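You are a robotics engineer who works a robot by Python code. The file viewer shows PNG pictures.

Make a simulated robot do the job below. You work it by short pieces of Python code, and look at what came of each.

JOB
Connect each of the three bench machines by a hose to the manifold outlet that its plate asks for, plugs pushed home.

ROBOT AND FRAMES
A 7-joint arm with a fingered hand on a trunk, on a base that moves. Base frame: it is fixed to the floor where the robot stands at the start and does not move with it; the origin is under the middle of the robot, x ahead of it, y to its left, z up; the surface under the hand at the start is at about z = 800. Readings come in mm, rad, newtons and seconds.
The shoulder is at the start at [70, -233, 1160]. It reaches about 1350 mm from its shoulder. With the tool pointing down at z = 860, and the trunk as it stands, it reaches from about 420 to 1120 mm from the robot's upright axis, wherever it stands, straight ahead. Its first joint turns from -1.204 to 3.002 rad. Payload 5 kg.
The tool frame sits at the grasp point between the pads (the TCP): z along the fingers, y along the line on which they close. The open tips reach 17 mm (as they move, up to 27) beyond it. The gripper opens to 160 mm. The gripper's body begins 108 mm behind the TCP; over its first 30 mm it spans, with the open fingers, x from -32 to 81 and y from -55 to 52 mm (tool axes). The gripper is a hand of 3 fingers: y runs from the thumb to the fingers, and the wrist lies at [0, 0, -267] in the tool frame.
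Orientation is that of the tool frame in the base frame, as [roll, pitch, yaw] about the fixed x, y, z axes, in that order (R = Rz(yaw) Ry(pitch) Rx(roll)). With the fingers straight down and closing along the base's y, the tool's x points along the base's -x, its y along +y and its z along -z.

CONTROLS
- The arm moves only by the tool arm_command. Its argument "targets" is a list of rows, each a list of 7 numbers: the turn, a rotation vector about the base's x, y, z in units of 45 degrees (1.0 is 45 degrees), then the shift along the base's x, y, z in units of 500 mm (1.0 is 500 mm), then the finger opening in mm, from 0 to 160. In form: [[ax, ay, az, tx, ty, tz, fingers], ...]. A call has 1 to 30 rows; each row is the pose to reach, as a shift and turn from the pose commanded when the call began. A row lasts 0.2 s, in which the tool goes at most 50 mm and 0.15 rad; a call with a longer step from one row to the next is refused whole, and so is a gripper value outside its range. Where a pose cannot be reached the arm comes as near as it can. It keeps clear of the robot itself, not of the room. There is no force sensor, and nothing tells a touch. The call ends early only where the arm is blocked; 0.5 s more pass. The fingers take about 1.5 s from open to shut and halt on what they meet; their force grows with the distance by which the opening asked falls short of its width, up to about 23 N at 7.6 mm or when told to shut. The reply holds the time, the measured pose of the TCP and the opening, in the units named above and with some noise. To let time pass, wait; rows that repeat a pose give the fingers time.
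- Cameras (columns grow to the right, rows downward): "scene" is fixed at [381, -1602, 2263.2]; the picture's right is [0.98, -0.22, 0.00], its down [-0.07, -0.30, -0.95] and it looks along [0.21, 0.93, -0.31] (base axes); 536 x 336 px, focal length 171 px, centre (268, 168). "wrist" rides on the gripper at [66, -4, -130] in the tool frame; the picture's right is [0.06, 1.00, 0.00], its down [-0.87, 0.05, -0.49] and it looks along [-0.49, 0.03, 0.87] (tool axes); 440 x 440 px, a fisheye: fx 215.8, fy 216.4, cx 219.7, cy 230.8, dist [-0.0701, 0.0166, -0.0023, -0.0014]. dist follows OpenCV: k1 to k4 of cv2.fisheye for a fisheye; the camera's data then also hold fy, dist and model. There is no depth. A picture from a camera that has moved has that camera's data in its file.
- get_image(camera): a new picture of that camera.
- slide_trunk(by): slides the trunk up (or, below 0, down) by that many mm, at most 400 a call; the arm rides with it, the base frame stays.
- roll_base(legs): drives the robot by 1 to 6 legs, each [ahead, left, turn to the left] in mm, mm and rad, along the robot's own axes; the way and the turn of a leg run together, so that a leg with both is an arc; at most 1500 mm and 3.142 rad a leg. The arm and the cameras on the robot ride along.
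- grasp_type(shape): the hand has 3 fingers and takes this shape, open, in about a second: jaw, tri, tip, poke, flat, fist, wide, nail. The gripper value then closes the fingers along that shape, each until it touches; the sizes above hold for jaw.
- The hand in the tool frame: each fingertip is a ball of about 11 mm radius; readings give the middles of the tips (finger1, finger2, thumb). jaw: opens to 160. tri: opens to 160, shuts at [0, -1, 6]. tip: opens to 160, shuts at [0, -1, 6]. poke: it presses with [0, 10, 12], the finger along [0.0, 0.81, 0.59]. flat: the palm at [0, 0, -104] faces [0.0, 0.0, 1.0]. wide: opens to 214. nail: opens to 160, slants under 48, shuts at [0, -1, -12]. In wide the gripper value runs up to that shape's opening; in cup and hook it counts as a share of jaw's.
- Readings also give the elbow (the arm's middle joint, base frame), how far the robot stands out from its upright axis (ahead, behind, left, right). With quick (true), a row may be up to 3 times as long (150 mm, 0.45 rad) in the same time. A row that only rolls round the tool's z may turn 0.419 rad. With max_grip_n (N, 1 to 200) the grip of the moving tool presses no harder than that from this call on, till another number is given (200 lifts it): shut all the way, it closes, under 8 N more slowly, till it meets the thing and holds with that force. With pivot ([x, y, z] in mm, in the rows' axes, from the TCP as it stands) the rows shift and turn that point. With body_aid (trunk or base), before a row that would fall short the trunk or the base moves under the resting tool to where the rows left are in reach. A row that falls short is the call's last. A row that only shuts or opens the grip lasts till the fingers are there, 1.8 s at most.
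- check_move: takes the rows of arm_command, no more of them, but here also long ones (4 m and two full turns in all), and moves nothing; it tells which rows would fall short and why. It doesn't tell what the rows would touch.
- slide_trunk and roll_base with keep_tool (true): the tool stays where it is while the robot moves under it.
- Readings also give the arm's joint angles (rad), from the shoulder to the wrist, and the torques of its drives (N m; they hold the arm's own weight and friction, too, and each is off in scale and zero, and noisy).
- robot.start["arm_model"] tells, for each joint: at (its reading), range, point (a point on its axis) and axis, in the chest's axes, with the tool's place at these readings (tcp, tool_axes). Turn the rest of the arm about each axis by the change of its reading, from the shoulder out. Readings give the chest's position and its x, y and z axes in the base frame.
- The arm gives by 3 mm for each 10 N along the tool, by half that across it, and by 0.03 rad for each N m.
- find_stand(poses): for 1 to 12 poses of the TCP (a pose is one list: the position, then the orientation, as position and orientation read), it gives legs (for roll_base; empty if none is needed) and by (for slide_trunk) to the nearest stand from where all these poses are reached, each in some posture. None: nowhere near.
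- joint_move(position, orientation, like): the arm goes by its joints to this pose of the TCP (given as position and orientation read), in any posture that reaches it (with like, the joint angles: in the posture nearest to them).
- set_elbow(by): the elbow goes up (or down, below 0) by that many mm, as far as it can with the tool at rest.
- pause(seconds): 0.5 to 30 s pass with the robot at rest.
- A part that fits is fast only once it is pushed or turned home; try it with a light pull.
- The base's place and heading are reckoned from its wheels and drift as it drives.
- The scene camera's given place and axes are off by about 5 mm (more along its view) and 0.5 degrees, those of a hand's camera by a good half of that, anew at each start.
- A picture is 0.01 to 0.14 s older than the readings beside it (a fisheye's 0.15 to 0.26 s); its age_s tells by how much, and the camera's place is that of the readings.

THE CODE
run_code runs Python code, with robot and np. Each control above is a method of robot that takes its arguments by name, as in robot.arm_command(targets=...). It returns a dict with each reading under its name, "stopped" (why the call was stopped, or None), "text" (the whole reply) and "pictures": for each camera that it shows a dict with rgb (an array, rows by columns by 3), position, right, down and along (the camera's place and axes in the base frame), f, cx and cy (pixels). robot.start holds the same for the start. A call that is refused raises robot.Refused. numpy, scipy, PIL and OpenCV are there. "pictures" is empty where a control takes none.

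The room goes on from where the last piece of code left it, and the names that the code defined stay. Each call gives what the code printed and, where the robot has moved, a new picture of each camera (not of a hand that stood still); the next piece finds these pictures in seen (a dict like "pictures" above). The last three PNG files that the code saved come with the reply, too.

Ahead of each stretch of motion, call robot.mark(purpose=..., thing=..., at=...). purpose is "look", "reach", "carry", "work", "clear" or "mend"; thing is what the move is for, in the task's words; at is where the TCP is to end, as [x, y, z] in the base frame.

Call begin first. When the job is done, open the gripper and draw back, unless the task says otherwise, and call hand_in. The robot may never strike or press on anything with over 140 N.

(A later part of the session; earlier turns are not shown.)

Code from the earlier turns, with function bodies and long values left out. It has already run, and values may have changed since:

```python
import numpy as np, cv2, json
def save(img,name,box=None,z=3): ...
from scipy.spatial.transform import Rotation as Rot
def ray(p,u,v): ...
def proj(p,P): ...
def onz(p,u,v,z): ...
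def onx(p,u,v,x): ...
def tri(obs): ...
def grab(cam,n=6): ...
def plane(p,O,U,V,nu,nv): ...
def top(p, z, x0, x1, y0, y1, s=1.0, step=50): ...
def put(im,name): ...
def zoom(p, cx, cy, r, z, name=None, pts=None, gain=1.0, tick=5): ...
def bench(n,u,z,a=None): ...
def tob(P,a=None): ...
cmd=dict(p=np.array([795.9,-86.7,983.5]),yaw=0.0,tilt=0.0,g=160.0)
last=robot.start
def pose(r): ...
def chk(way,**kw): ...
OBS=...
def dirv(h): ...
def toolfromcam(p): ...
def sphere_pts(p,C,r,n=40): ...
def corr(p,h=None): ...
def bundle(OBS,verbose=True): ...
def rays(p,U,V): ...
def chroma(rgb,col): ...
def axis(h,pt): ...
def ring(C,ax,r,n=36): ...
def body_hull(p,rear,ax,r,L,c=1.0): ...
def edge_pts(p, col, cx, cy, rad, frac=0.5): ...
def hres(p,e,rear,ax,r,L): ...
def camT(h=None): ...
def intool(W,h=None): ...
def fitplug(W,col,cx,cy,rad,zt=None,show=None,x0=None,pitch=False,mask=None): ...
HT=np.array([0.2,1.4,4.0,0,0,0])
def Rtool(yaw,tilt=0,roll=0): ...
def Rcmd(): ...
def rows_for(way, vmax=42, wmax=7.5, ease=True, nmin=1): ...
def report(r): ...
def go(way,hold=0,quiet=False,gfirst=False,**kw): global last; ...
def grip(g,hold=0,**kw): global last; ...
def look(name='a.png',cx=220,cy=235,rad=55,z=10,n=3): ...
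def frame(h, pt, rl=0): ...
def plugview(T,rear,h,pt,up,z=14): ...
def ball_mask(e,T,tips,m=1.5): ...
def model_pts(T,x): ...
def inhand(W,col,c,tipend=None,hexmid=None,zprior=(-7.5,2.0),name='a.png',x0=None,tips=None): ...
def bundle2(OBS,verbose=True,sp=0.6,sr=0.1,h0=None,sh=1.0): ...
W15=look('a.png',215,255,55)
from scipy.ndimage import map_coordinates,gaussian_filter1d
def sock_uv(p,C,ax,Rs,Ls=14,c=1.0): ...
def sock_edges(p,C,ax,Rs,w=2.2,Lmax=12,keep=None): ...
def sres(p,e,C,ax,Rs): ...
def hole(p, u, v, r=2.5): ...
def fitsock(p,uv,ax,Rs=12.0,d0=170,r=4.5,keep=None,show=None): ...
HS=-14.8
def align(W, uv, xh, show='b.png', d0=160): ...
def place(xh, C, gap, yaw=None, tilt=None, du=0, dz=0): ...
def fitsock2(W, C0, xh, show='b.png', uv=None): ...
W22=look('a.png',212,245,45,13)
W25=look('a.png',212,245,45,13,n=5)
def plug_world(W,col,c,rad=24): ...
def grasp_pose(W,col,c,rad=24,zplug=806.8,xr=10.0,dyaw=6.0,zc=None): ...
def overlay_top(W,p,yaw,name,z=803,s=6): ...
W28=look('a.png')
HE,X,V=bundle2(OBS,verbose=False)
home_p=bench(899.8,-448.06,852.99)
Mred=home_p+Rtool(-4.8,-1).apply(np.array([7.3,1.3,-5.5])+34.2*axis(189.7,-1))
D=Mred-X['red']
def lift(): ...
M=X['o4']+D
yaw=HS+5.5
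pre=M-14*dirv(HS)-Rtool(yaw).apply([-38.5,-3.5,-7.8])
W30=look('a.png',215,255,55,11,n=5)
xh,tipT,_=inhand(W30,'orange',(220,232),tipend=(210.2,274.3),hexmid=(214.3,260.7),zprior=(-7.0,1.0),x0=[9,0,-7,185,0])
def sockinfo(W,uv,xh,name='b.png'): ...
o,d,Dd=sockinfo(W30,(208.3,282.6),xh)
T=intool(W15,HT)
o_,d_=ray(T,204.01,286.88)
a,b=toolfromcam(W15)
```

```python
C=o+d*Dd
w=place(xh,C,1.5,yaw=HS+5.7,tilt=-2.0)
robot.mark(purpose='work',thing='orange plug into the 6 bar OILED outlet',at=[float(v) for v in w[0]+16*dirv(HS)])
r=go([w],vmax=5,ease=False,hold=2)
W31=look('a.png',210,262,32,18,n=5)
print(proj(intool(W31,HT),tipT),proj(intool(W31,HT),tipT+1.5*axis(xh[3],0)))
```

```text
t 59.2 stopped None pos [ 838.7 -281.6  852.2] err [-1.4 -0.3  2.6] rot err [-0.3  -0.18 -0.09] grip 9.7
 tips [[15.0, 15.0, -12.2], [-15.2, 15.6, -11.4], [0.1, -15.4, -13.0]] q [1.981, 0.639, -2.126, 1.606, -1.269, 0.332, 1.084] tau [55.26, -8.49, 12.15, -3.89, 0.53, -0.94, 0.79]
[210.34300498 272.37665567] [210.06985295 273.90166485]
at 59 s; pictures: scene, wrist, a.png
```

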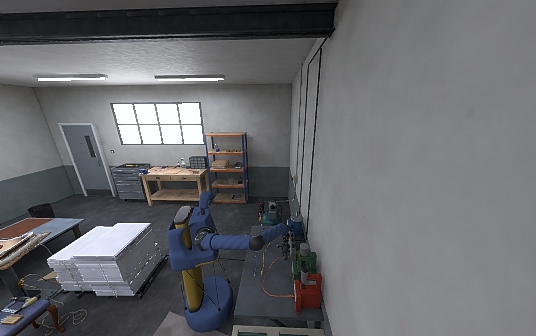

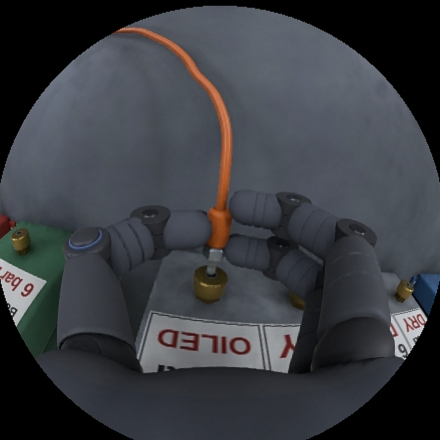

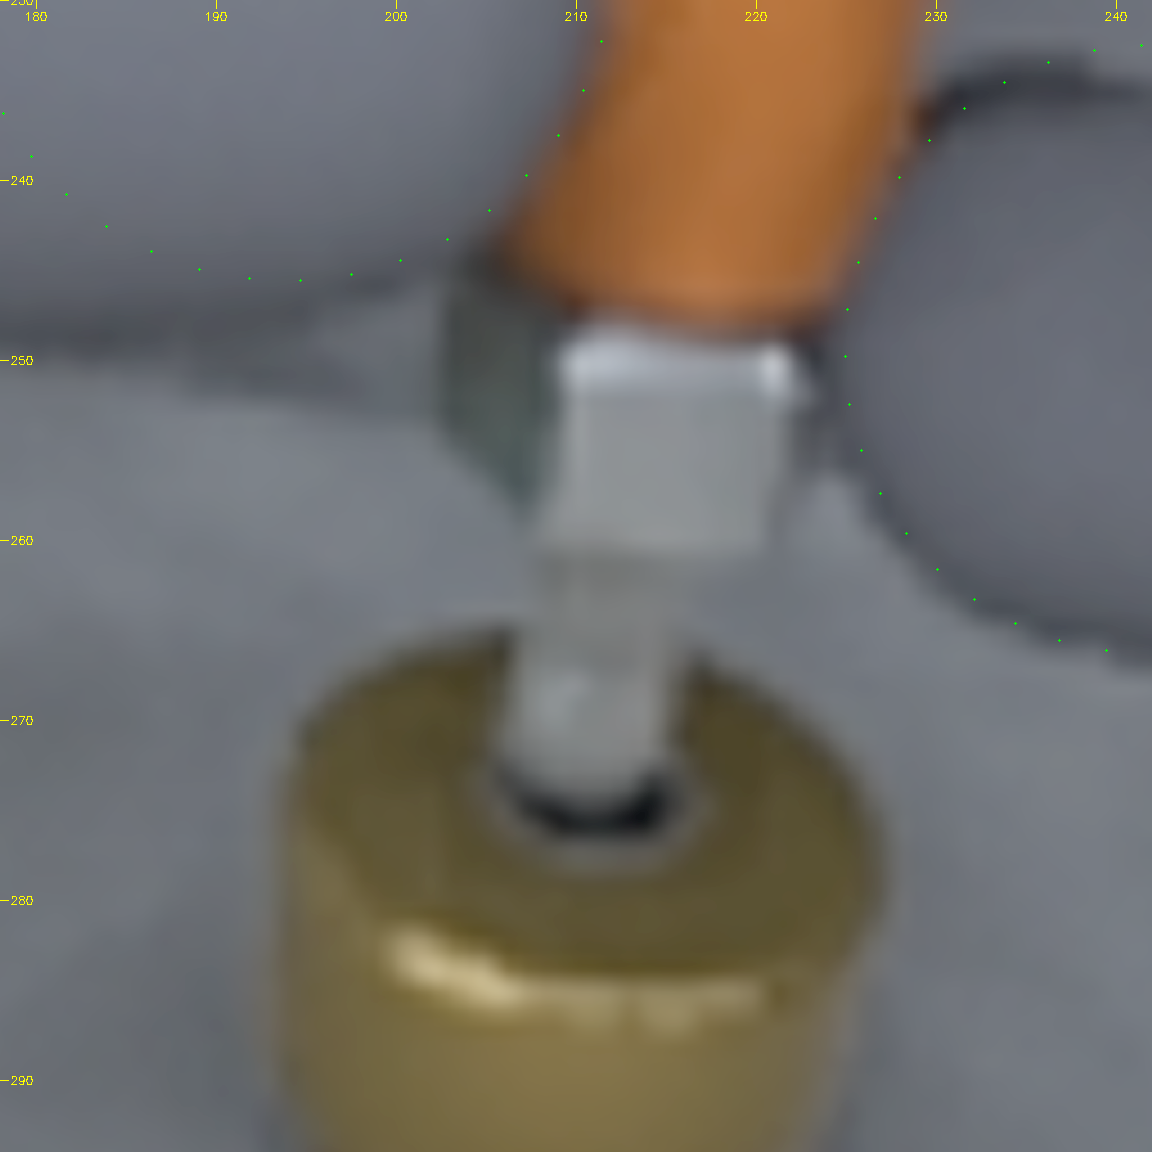

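```python
AM=robot.start['arm_model']
def fk(q):
    P=[np.array(p,float) for p in AM['point']]; A=[np.array(a,float) for a in AM['axis']]; t=np.array(AM['tcp'],float)
    for i in range(7):
        R=Rot.from_rotvec(A[i]/np.linalg.norm(A[i])*(q[i]-AM['at'][i]))
        for j in range(i+1,7): P[j]=P[i]+R.apply(P[j]-P[i]); A[j]=R.apply(A[j])
        t=P[i]+R.apply(t-P[i])
    return P,A,t
def force(r,r0):
    # rough force of the hand on the plug (n,u,z) from the change of the drive torques
    P,A,t=fk(r['joint angles']); J=np.array([np.cross(A[i],(t+[0,0,8]-P[i])/1000) for i in range(6)])
    dt=np.array(r['joint torques'][:6])-np.array(r0['joint torques'][:6]); w=1/np.array([1.5,1.5,1.5,0.9,0.13,0.13])
    F=np.linalg.lstsq(J*w[:,None],dt*w,rcond=None)[0]; F=tob(F,HS); print(' force (n,u,z)',F.round(1)); return F
def push(dn,du=0,dz=0,v=2.5,hold=2,**kw):
    r=go([(cmd['p']+bench(dn,du,dz,HS),cmd['yaw'],cmd['tilt'],0)],vmax=v,ease=False,hold=hold,**kw); return force(r,r_free)
r_free=last
F=push(6,hold=1)
W32=look('a.png',210,258,32,18)
```

```text
t 60.4 stopped None pos [ 843.2 -282.8  851.4] err [-2.7  0.   1.8] rot err [-0.41 -0.16 -0.09] grip 9.5
 tips [[15.0, 15.0, -12.2], [-15.2, 15.6, -11.4], [0.1, -15.4, -13.0]] q [1.976, 0.632, -2.126, 1.59, -1.271, 0.335, 1.073] tau [55.76, -7.25, 14.32, -7.77, 0.68, -1.61, 0.77]
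 force (n,u,z) [ 2.8 -0.7  2.2]
at 60 s; pictures: scene, wrist, a.png
```

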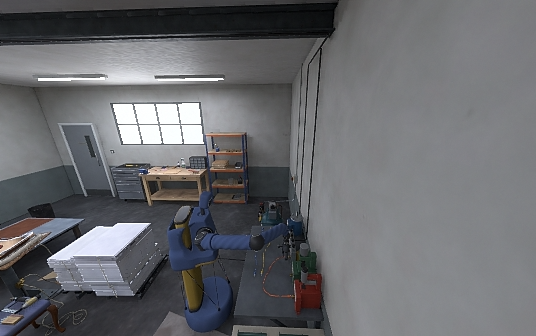

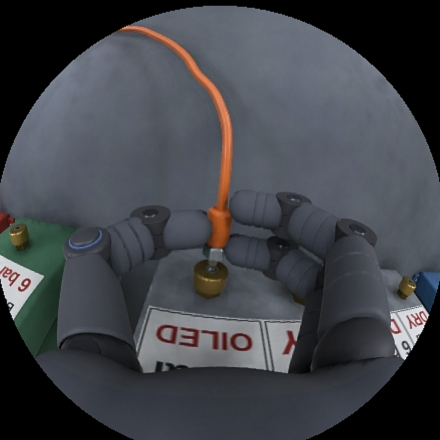

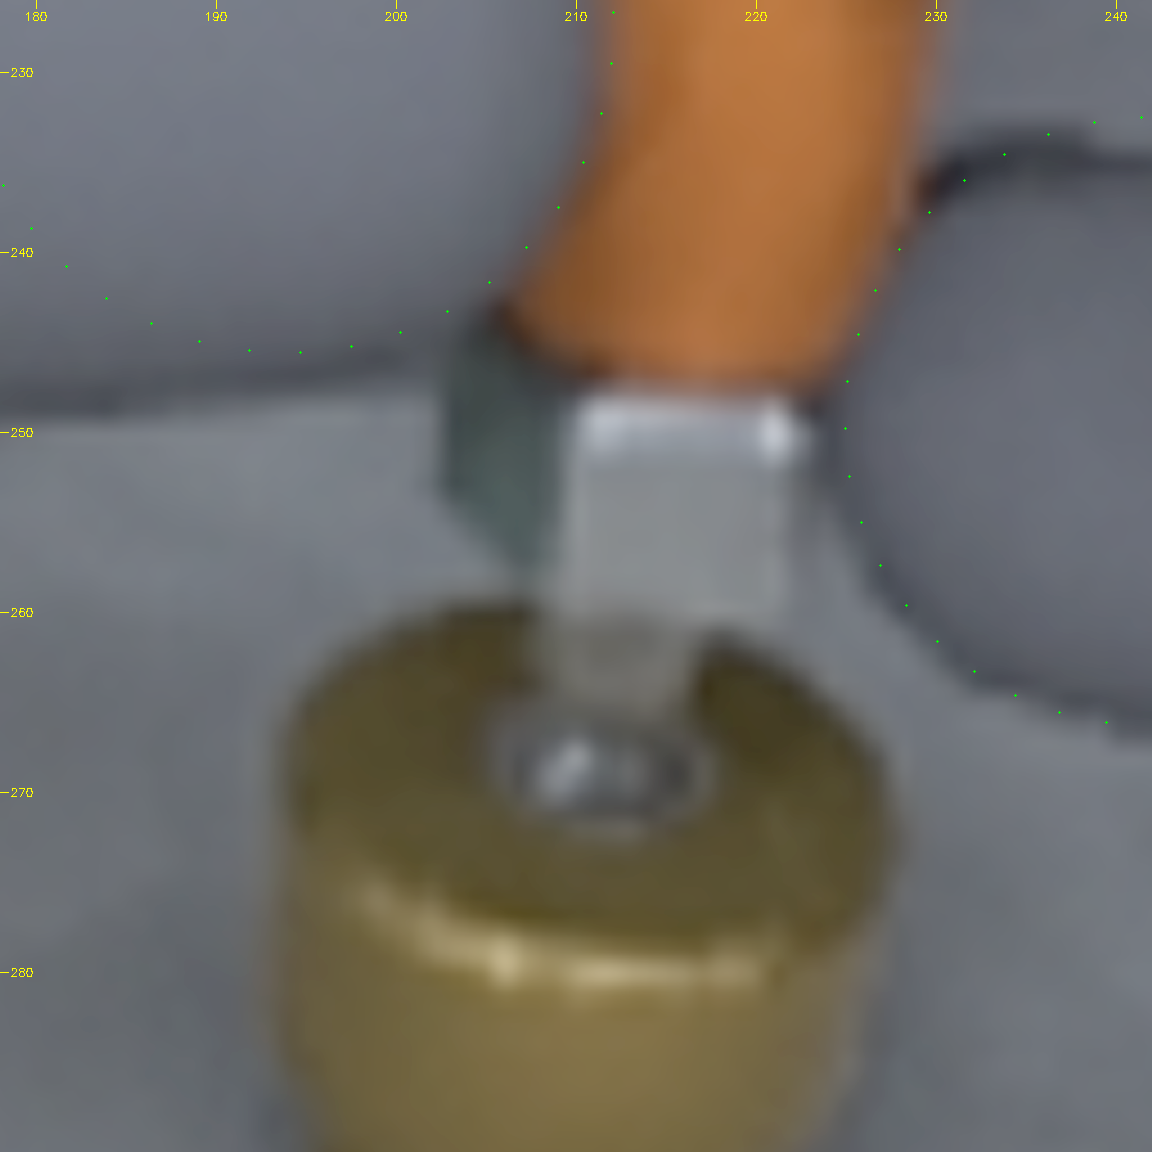

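```python
F=push(7,v=3.5,hold=0)
if F[0]<13:
    F=push(11.5,v=3,hold=2,max_grip_n=20)
W33=look('a.png',212,245,40,14)
```

```text
t 61.1 stopped None pos [ 850.4 -284.9  849.3] err [-2.2 -0.3 -0.3] rot err [-0.41 -0.16  0.03] grip 9.5
 tips [[15.0, 15.0, -12.2], [-15.2, 15.6, -11.4], [0.1, -15.4, -13.0]] q [1.97, 0.625, -2.128, 1.569, -1.271, 0.339, 1.059] tau [57.12, -5.64, 12.58, -11.07, 1.6, -2.79, 0.74]
 force (n,u,z) [ 8.3 -0.2  1.3]
t 62.4 stopped None pos [ 856.6 -286.9  852.1] err [-7.2  0.7  2.5] rot err [-0.41 -0.16  0.08] grip 9.0
 tips [[15.0, 15.7, -11.4], [-14.8, 13.6, -13.4], [0.2, -15.1, -13.8]] q [1.974, 0.611, -2.145, 1.539, -1.26, 0.358, 1.042] tau [58.91, -4.25, 11.62, -20.9, 3.14, -5.48, 0.7]
 force (n,u,z) [20.2 -0.8  1.6]
at 62 s; pictures: scene, wrist, a.png
```

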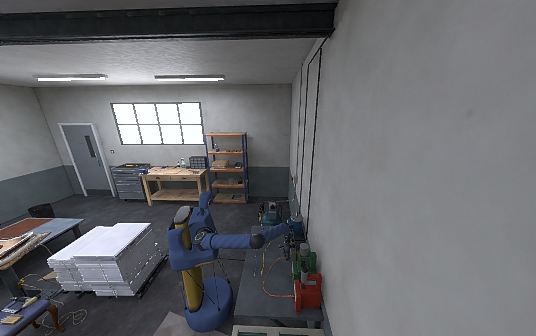

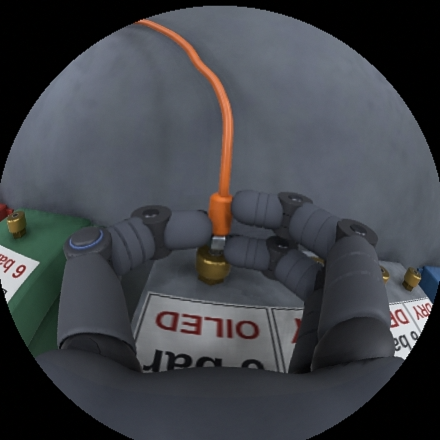

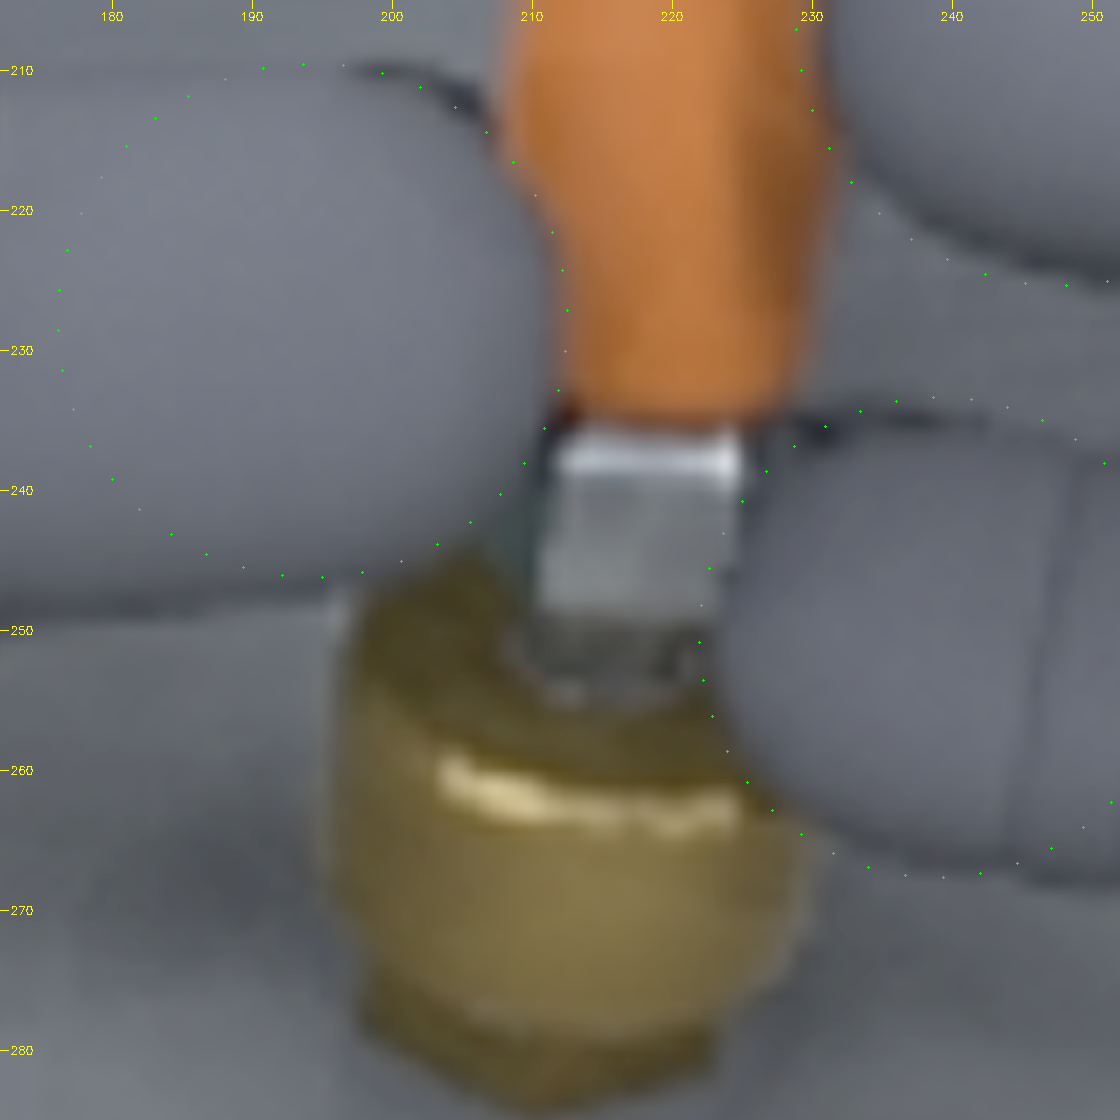

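```python
robot.mark(purpose='mend',thing='orange plug in the 6 bar OILED outlet',at=[float(v) for v in cmd['p']-16*dirv(HS)])
F=push(-9.5,v=3.2,hold=2)
W34=look('a.png',215,232,45,13)
```

```text
t 63.5 stopped None pos [ 856.7 -285.1  852.7] err [2.1 0.  3.1] rot err [-0.21 -0.37 -0.1 ] grip 8.7
 tips [[15.0, 15.7, -11.4], [-14.8, 13.6, -13.4], [0.2, -15.1, -13.8]] q [1.977, 0.618, -2.14, 1.555, -1.264, 0.351, 1.054] tau [52.65, -9.36, 11.33, -0.04, -0.16, 0.18, 0.71]
 force (n,u,z) [-5.  -0.  -2.2]
at 64 s; pictures: scene, wrist, a.png
```

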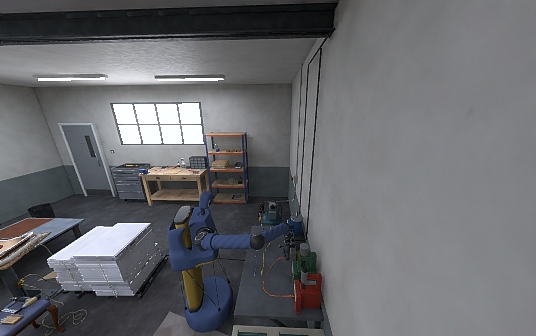

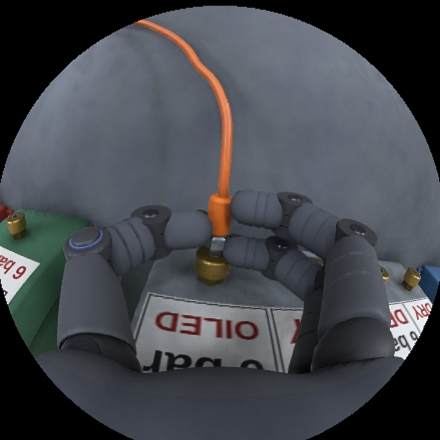

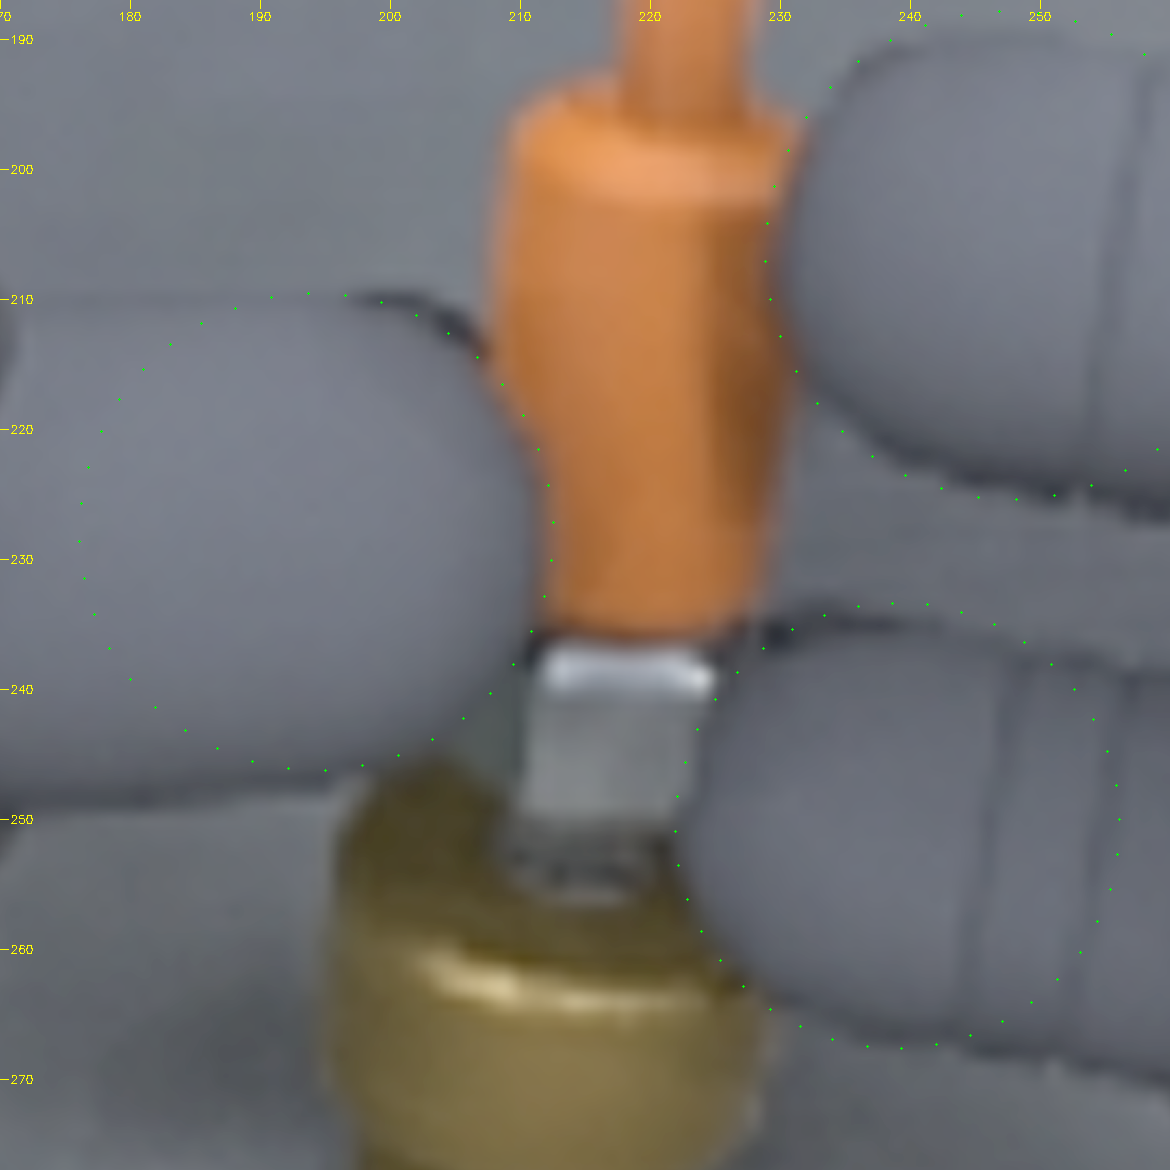

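```python
# plug now in the tool
rear_now=np.array([17.6,0.9,-5.5]); 
rearW=cmd['p']+1.9*dirv(HS)+Rcmd().apply(rear_now)
yaw=HS+9.0
p1=rearW-Rtool(yaw,0).apply([6.8,0.8,-11.0])
print(tob(cmd['p']),tob(p1))
r=go([(cmd['p']+1.9*dirv(HS),cmd['yaw'],cmd['tilt'],25),(p1,yaw,0,25)],vmax=4.5,ease=False,hold=2,gfirst=True,max_grip_n=200)
W35=look('a.png',215,240,45,13,n=5)
x,e=fitplug(W35,'orange',218,235,30)
```

```text
[899.255072   -54.23601818 849.58460154] [890.59780421 -54.82498616 844.69548223]
t 64.8 stopped None pos [ 845.4 -283.   846. ] err [-0.7  0.5  1.3] rot err [-0.16 -0.1  -0.19] grip 25.8
 tips [[15.3, 24.8, -12.3], [-14.8, 23.5, -12.1], [0.4, -23.4, -12.4]] q [1.983, 0.642, -2.138, 1.614, -1.239, 0.304, 1.035] tau [53.96, -9.7, 12.82, -4.75, 0.52, -0.82, 0.82]
rear [  5.1    1.32 -10.85] dir [187.5   0. ] r,L 7.5 24.2 res 0.16 84
at 65 s; pictures: scene, wrist, a.png
```

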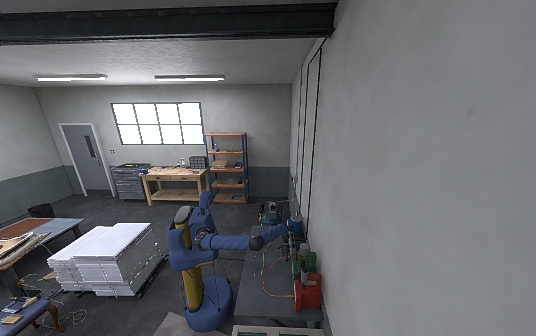

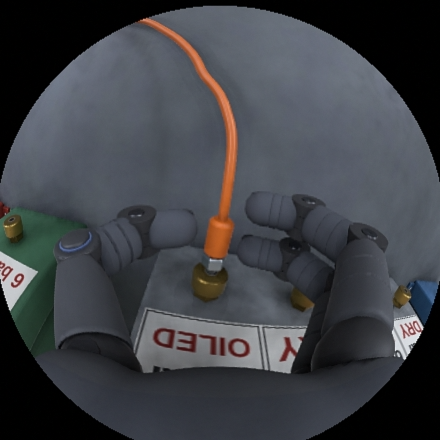

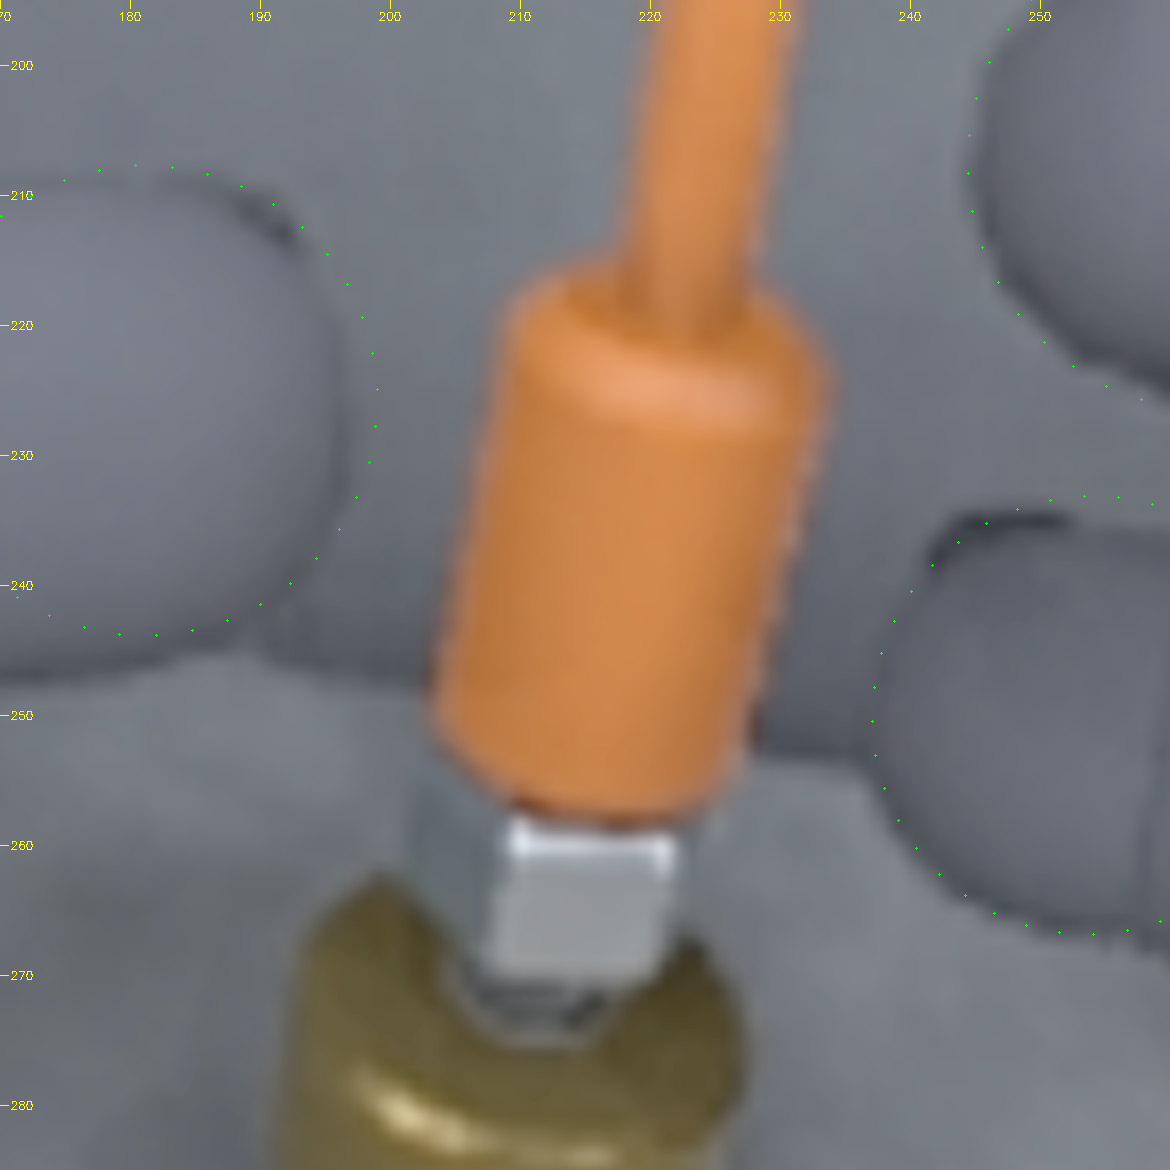

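```python
r_free=last
r=go([(cmd['p']+Rcmd().apply([-1.3,0.6,0])+[0,0,-0.5],cmd['yaw'],0,20)],nmin=1,quiet=True)
r=grip(0,hold=3,max_grip_n=23); force(r,r_free)
robot.mark(purpose='work',thing='orange plug into the 6 bar OILED outlet',at=[float(v) for v in cmd['p']+9*dirv(HS)])
F=push(9,v=3,hold=2)
W36=look('a.png',215,240,45,13,n=3)
```

```text
t 67.1 stopped None pos [ 845.9 -283.8  845.8] err [-1.5 -0.8  1.6] rot err [-0.16 -0.1  -0.19] grip 6.5
 tips [[14.4, 9.9, -11.2], [-15.3, 13.4, -11.5], [-0.2, -16.9, -13.9]] q [1.981, 0.641, -2.136, 1.613, -1.239, 0.304, 1.037] tau [55.47, -6.81, 13.62, -6.88, 0.89, -1.45, 0.75]
 force (n,u,z) [ 2.8 -0.   1.3]
t 68.4 stopped None pos [ 851.1 -285.2  845.4] err [-5.   0.1  1.2] rot err [-0.17 -0.21 -0.19] grip 6.2
 tips [[14.4, 9.9, -11.2], [-15.3, 13.4, -11.5], [0.3, -15.7, -15.3]] q [1.974, 0.635, -2.138, 1.593, -1.237, 0.305, 1.025] tau [59.06, -5.76, 15.02, -14.57, 2.55, -3.74, 0.68]
 force (n,u,z) [13.1  0.8  3.4]
at 68 s; pictures: scene, wrist, a.png
```

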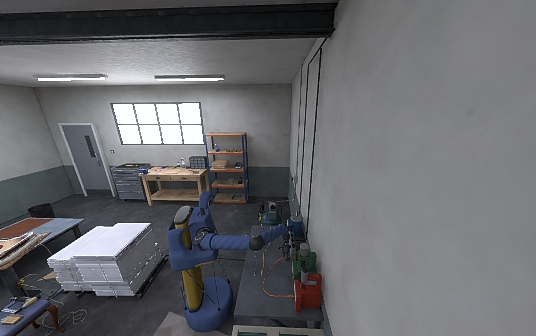

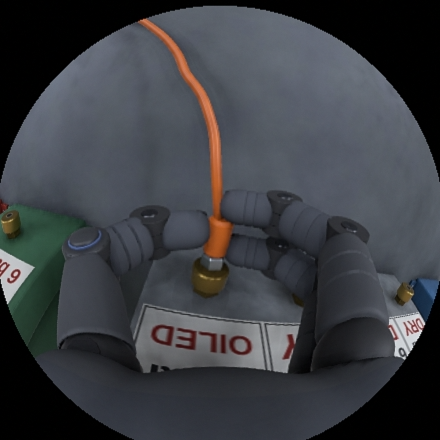

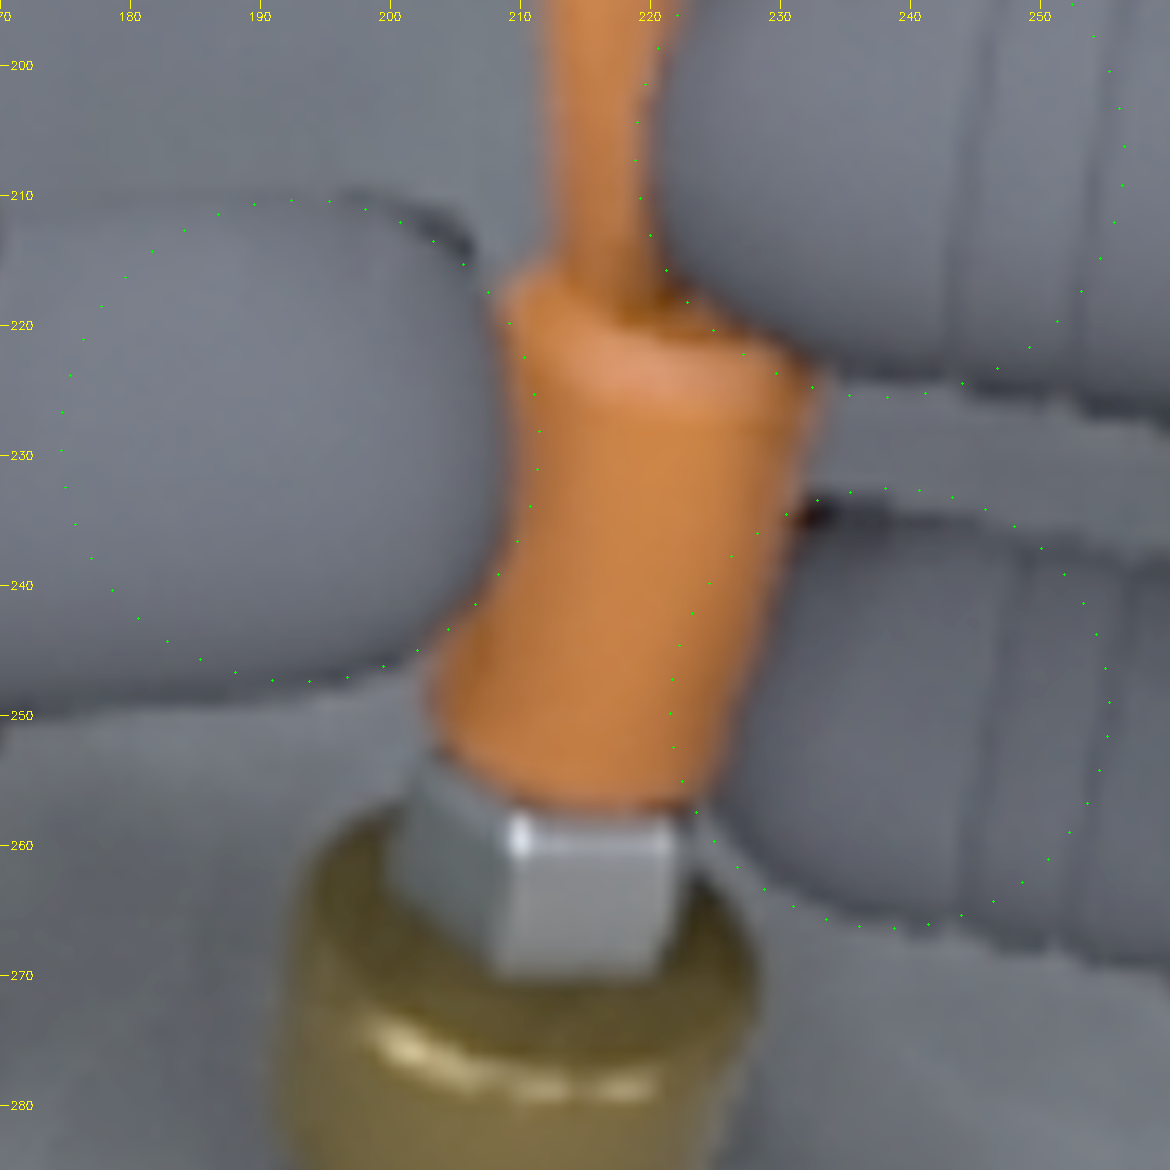

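```python
F=push(8,v=2.7,hold=2)
W37=look('a.png',215,245,40,14,n=3)
```

```text
t 69.5 stopped None pos [ 852.1 -285.8  845.4] err [-11.8   1.5   1.2] rot err [-0.33 -0.08  0.04] grip 6.1
 tips [[14.4, 9.9, -11.2], [-15.3, 13.4, -11.5], [0.3, -15.7, -15.3]] q [1.97, 0.632, -2.138, 1.583, -1.239, 0.307, 1.014] tau [65.73, -1.87, 14.98, -27.5, 4.01, -7.89, 0.75]
 force (n,u,z) [30.  -1.8  7.4]
at 70 s; pictures: scene, wrist, a.png
```

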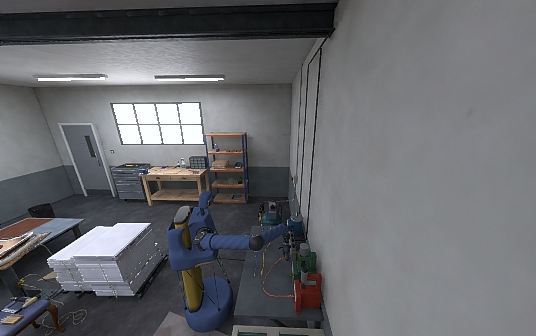

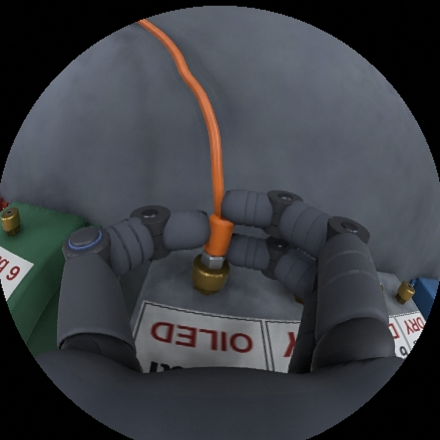

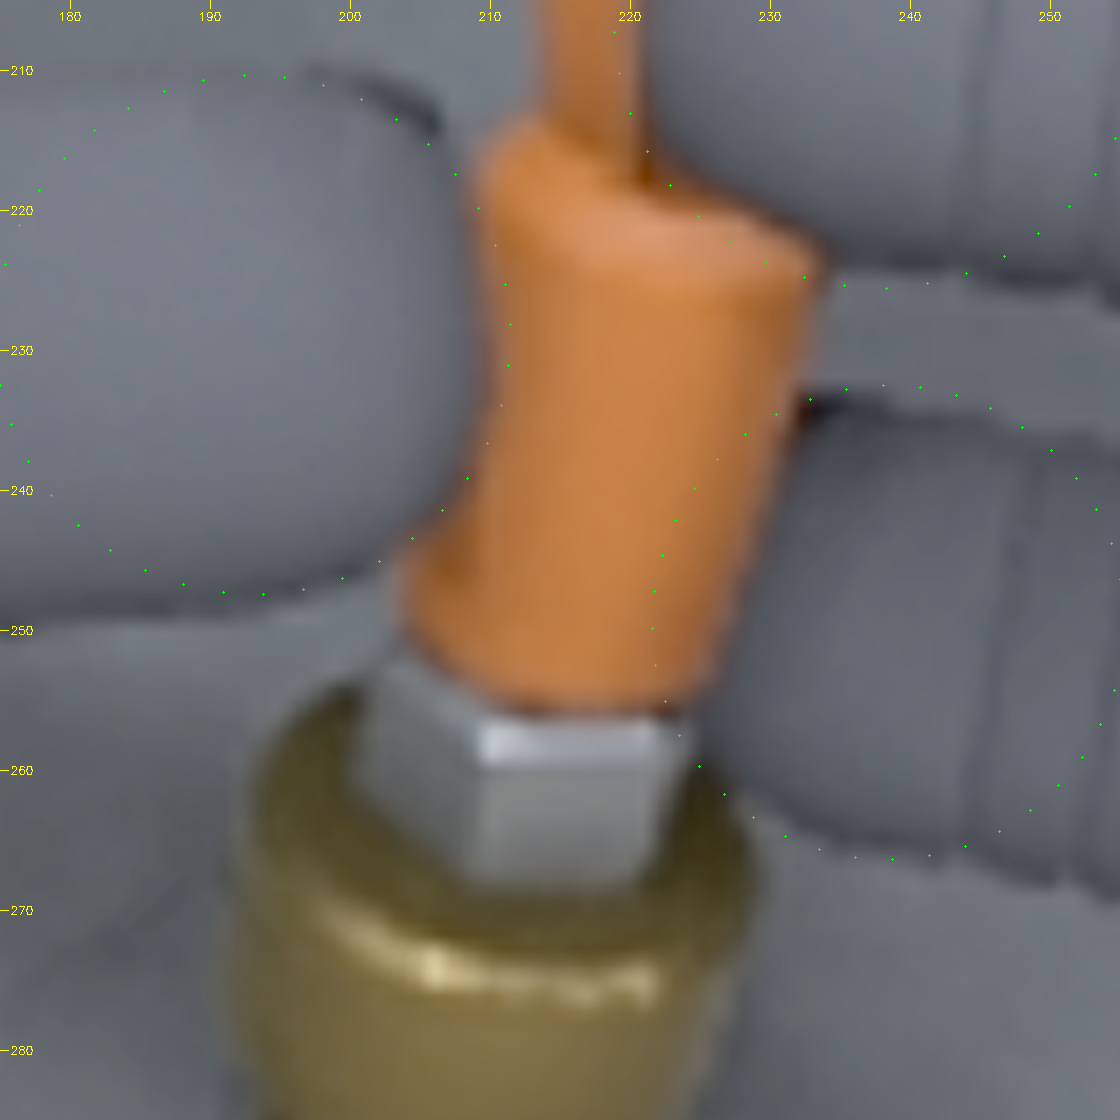

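```python
W37=grab('wrist',8)
put(np.vstack([np.hstack([zoom(W22,211,259,20,16,gain=1.7),zoom(W25,211,261,20,16,gain=1.7)]),np.hstack([zoom(W36,211,271,20,16,gain=1.7),zoom(W37,211,268,20,16,gain=1.7)])]),'a.png')
def prof(W,u0,v0,slope,name):
    t=np.arange(-16,18,0.5); g=W['rgb'].astype(float)
    out=np.mean([[map_coordinates(g[...,k],[v0+t,u0+du-slope*t],order=3) for k in range(3)] for du in(-1,0,1)],0)
    return t+v0,out
import matplotlib; matplotlib.use('Agg'); import matplotlib.pyplot as plt
f,ax=plt.subplots(4,1,figsize=(12,11))
for a_,(W,u0,v0,n_) in zip(ax,((W22,211.5,260,'W22'),(W25,211.5,261.5,'W25'),(W36,212,270,'W36'),(W37,212,268.5,'W37'))):
    t,o_=prof(W,u0,v0,0.2,n_); a_.plot(t,o_[0],'r',t,o_[1],'g',t,o_[2],'b'); a_.set_title(n_); a_.set_xticks(np.arange(int(t[0]),t[-1],1)); a_.grid()
f.tight_layout(); f.savefig('b.png')
```

```text
Traceback (most recent call last):
  File "code62", line 8, in <module>
    import matplotlib; matplotlib.use('Agg'); import matplotlib.pyplot as plt
    ^^^^^^^^^^^^^^^^^
ModuleNotFoundError: No module named 'matplotlib'
at 70 s; pictures: a.png
```

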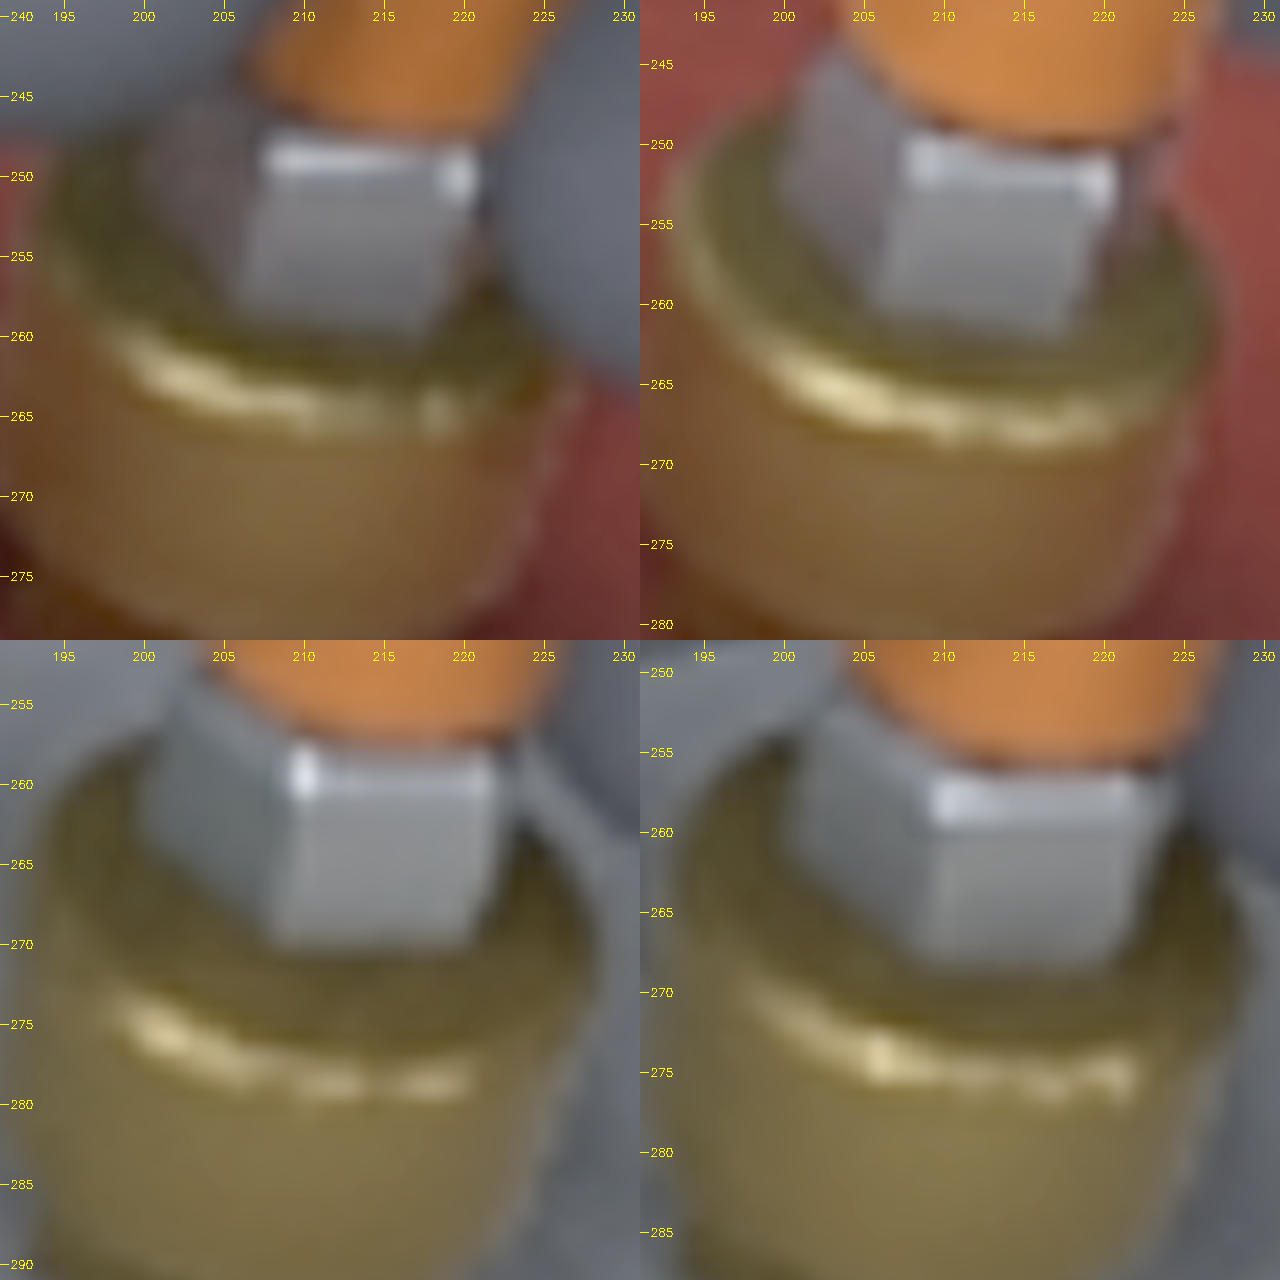

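```python
F=push(0.5,0.3,-2.0,v=1.1,hold=2)
W38=look('a.png',215,245,40,14,n=6)
put(np.hstack([zoom(W37,211,268,20,16,gain=1.7),zoom(W38,211,268,20,16,gain=1.7)]),'b.png')
```

```text
t 70.4 stopped None pos [ 852.3 -285.6  845.1] err [-12.1   1.6   2.9] rot err [-0.34 -0.2   0.04] grip 6.2
 tips [[14.4, 9.9, -11.2], [-15.3, 13.4, -11.5], [0.3, -15.7, -15.3]] q [1.969, 0.632, -2.138, 1.581, -1.237, 0.305, 1.014] tau [64.62, -3.36, 14.43, -30.05, 4.94, -8.11, 0.64]
 force (n,u,z) [32.2  0.2  5.7]
at 70 s; pictures: scene, wrist, a.png, b.png
```

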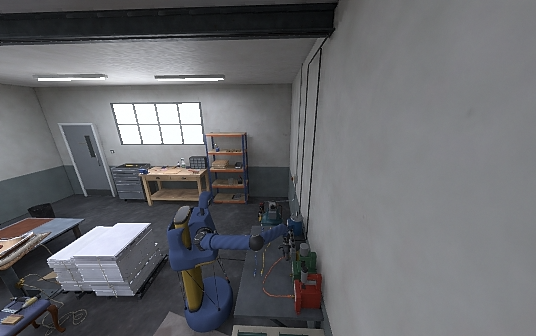

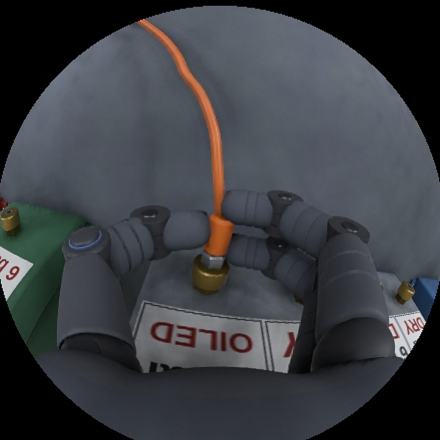

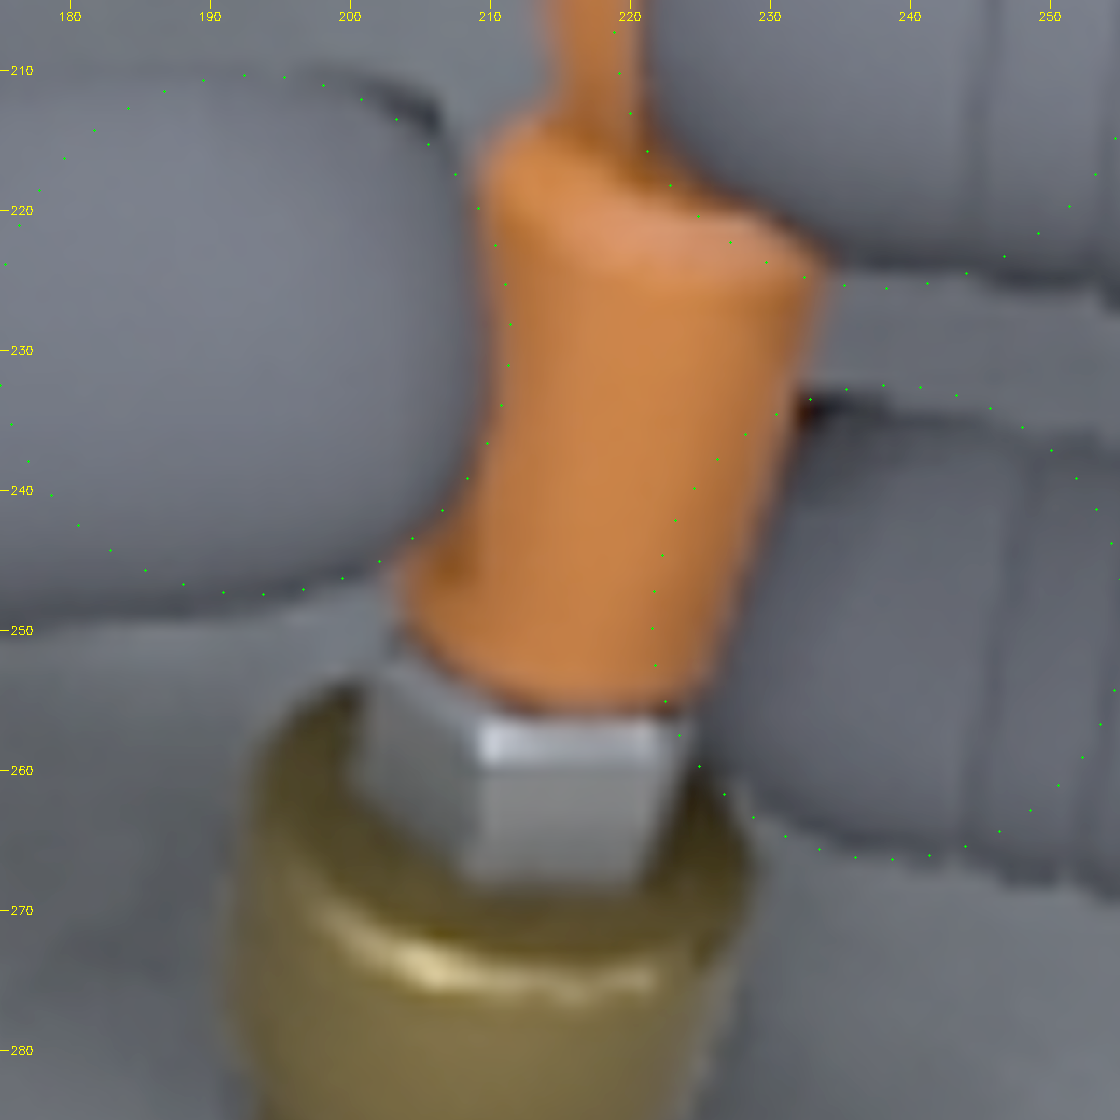

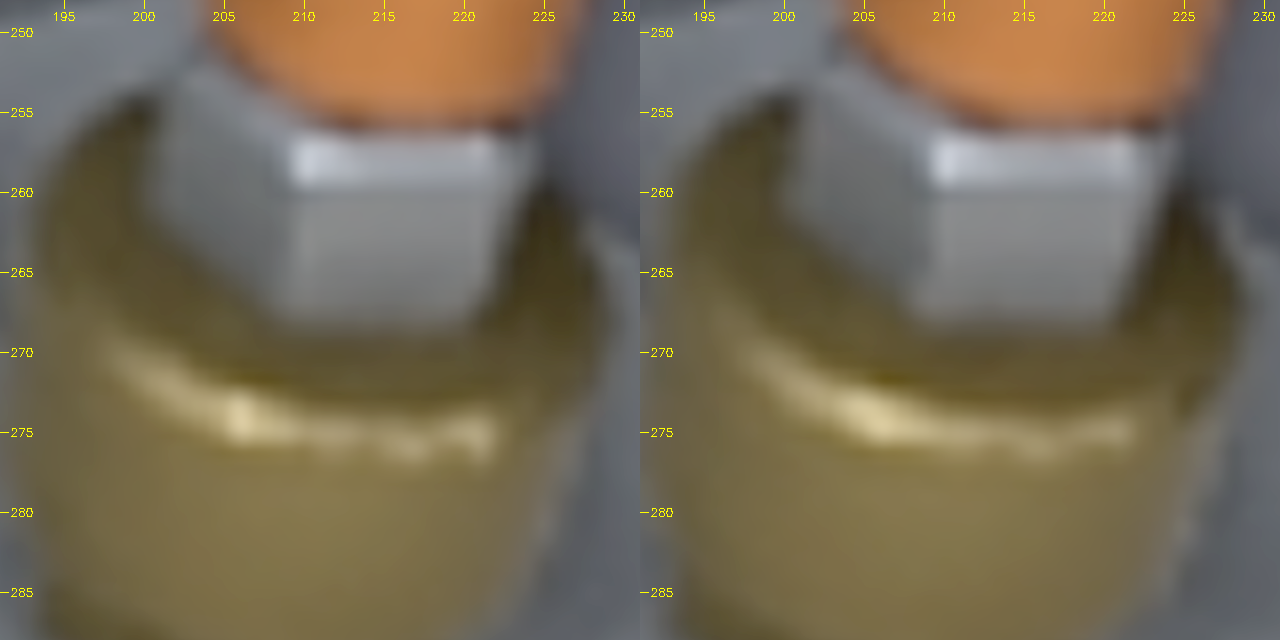

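```python
F=push(-16,0,0.8,v=4,hold=2)
W39=look('a.png',215,245,40,14,n=6)
put(np.hstack([zoom(W38,211,268,20,16,gain=1.7),zoom(W39,211,268,20,16,gain=1.7)]),'b.png')
```

```text
t 71.9 stopped None pos [ 851.6 -285.8  845.9] err [ 2.7 -2.7  2.9] rot err [ 0.1   0.05 -0.25] grip 5.9
 tips [[14.4, 9.9, -11.2], [-15.3, 13.4, -11.5], [-0.2, -15.8, -13.6]] q [1.979, 0.635, -2.143, 1.6, -1.234, 0.309, 1.031] tau [51.38, -12.76, 11.96, 1.69, -0.53, 1.04, 0.69]
 force (n,u,z) [-8.1  0.1 -1.6]
at 72 s; pictures: scene, wrist, a.png, b.png
```

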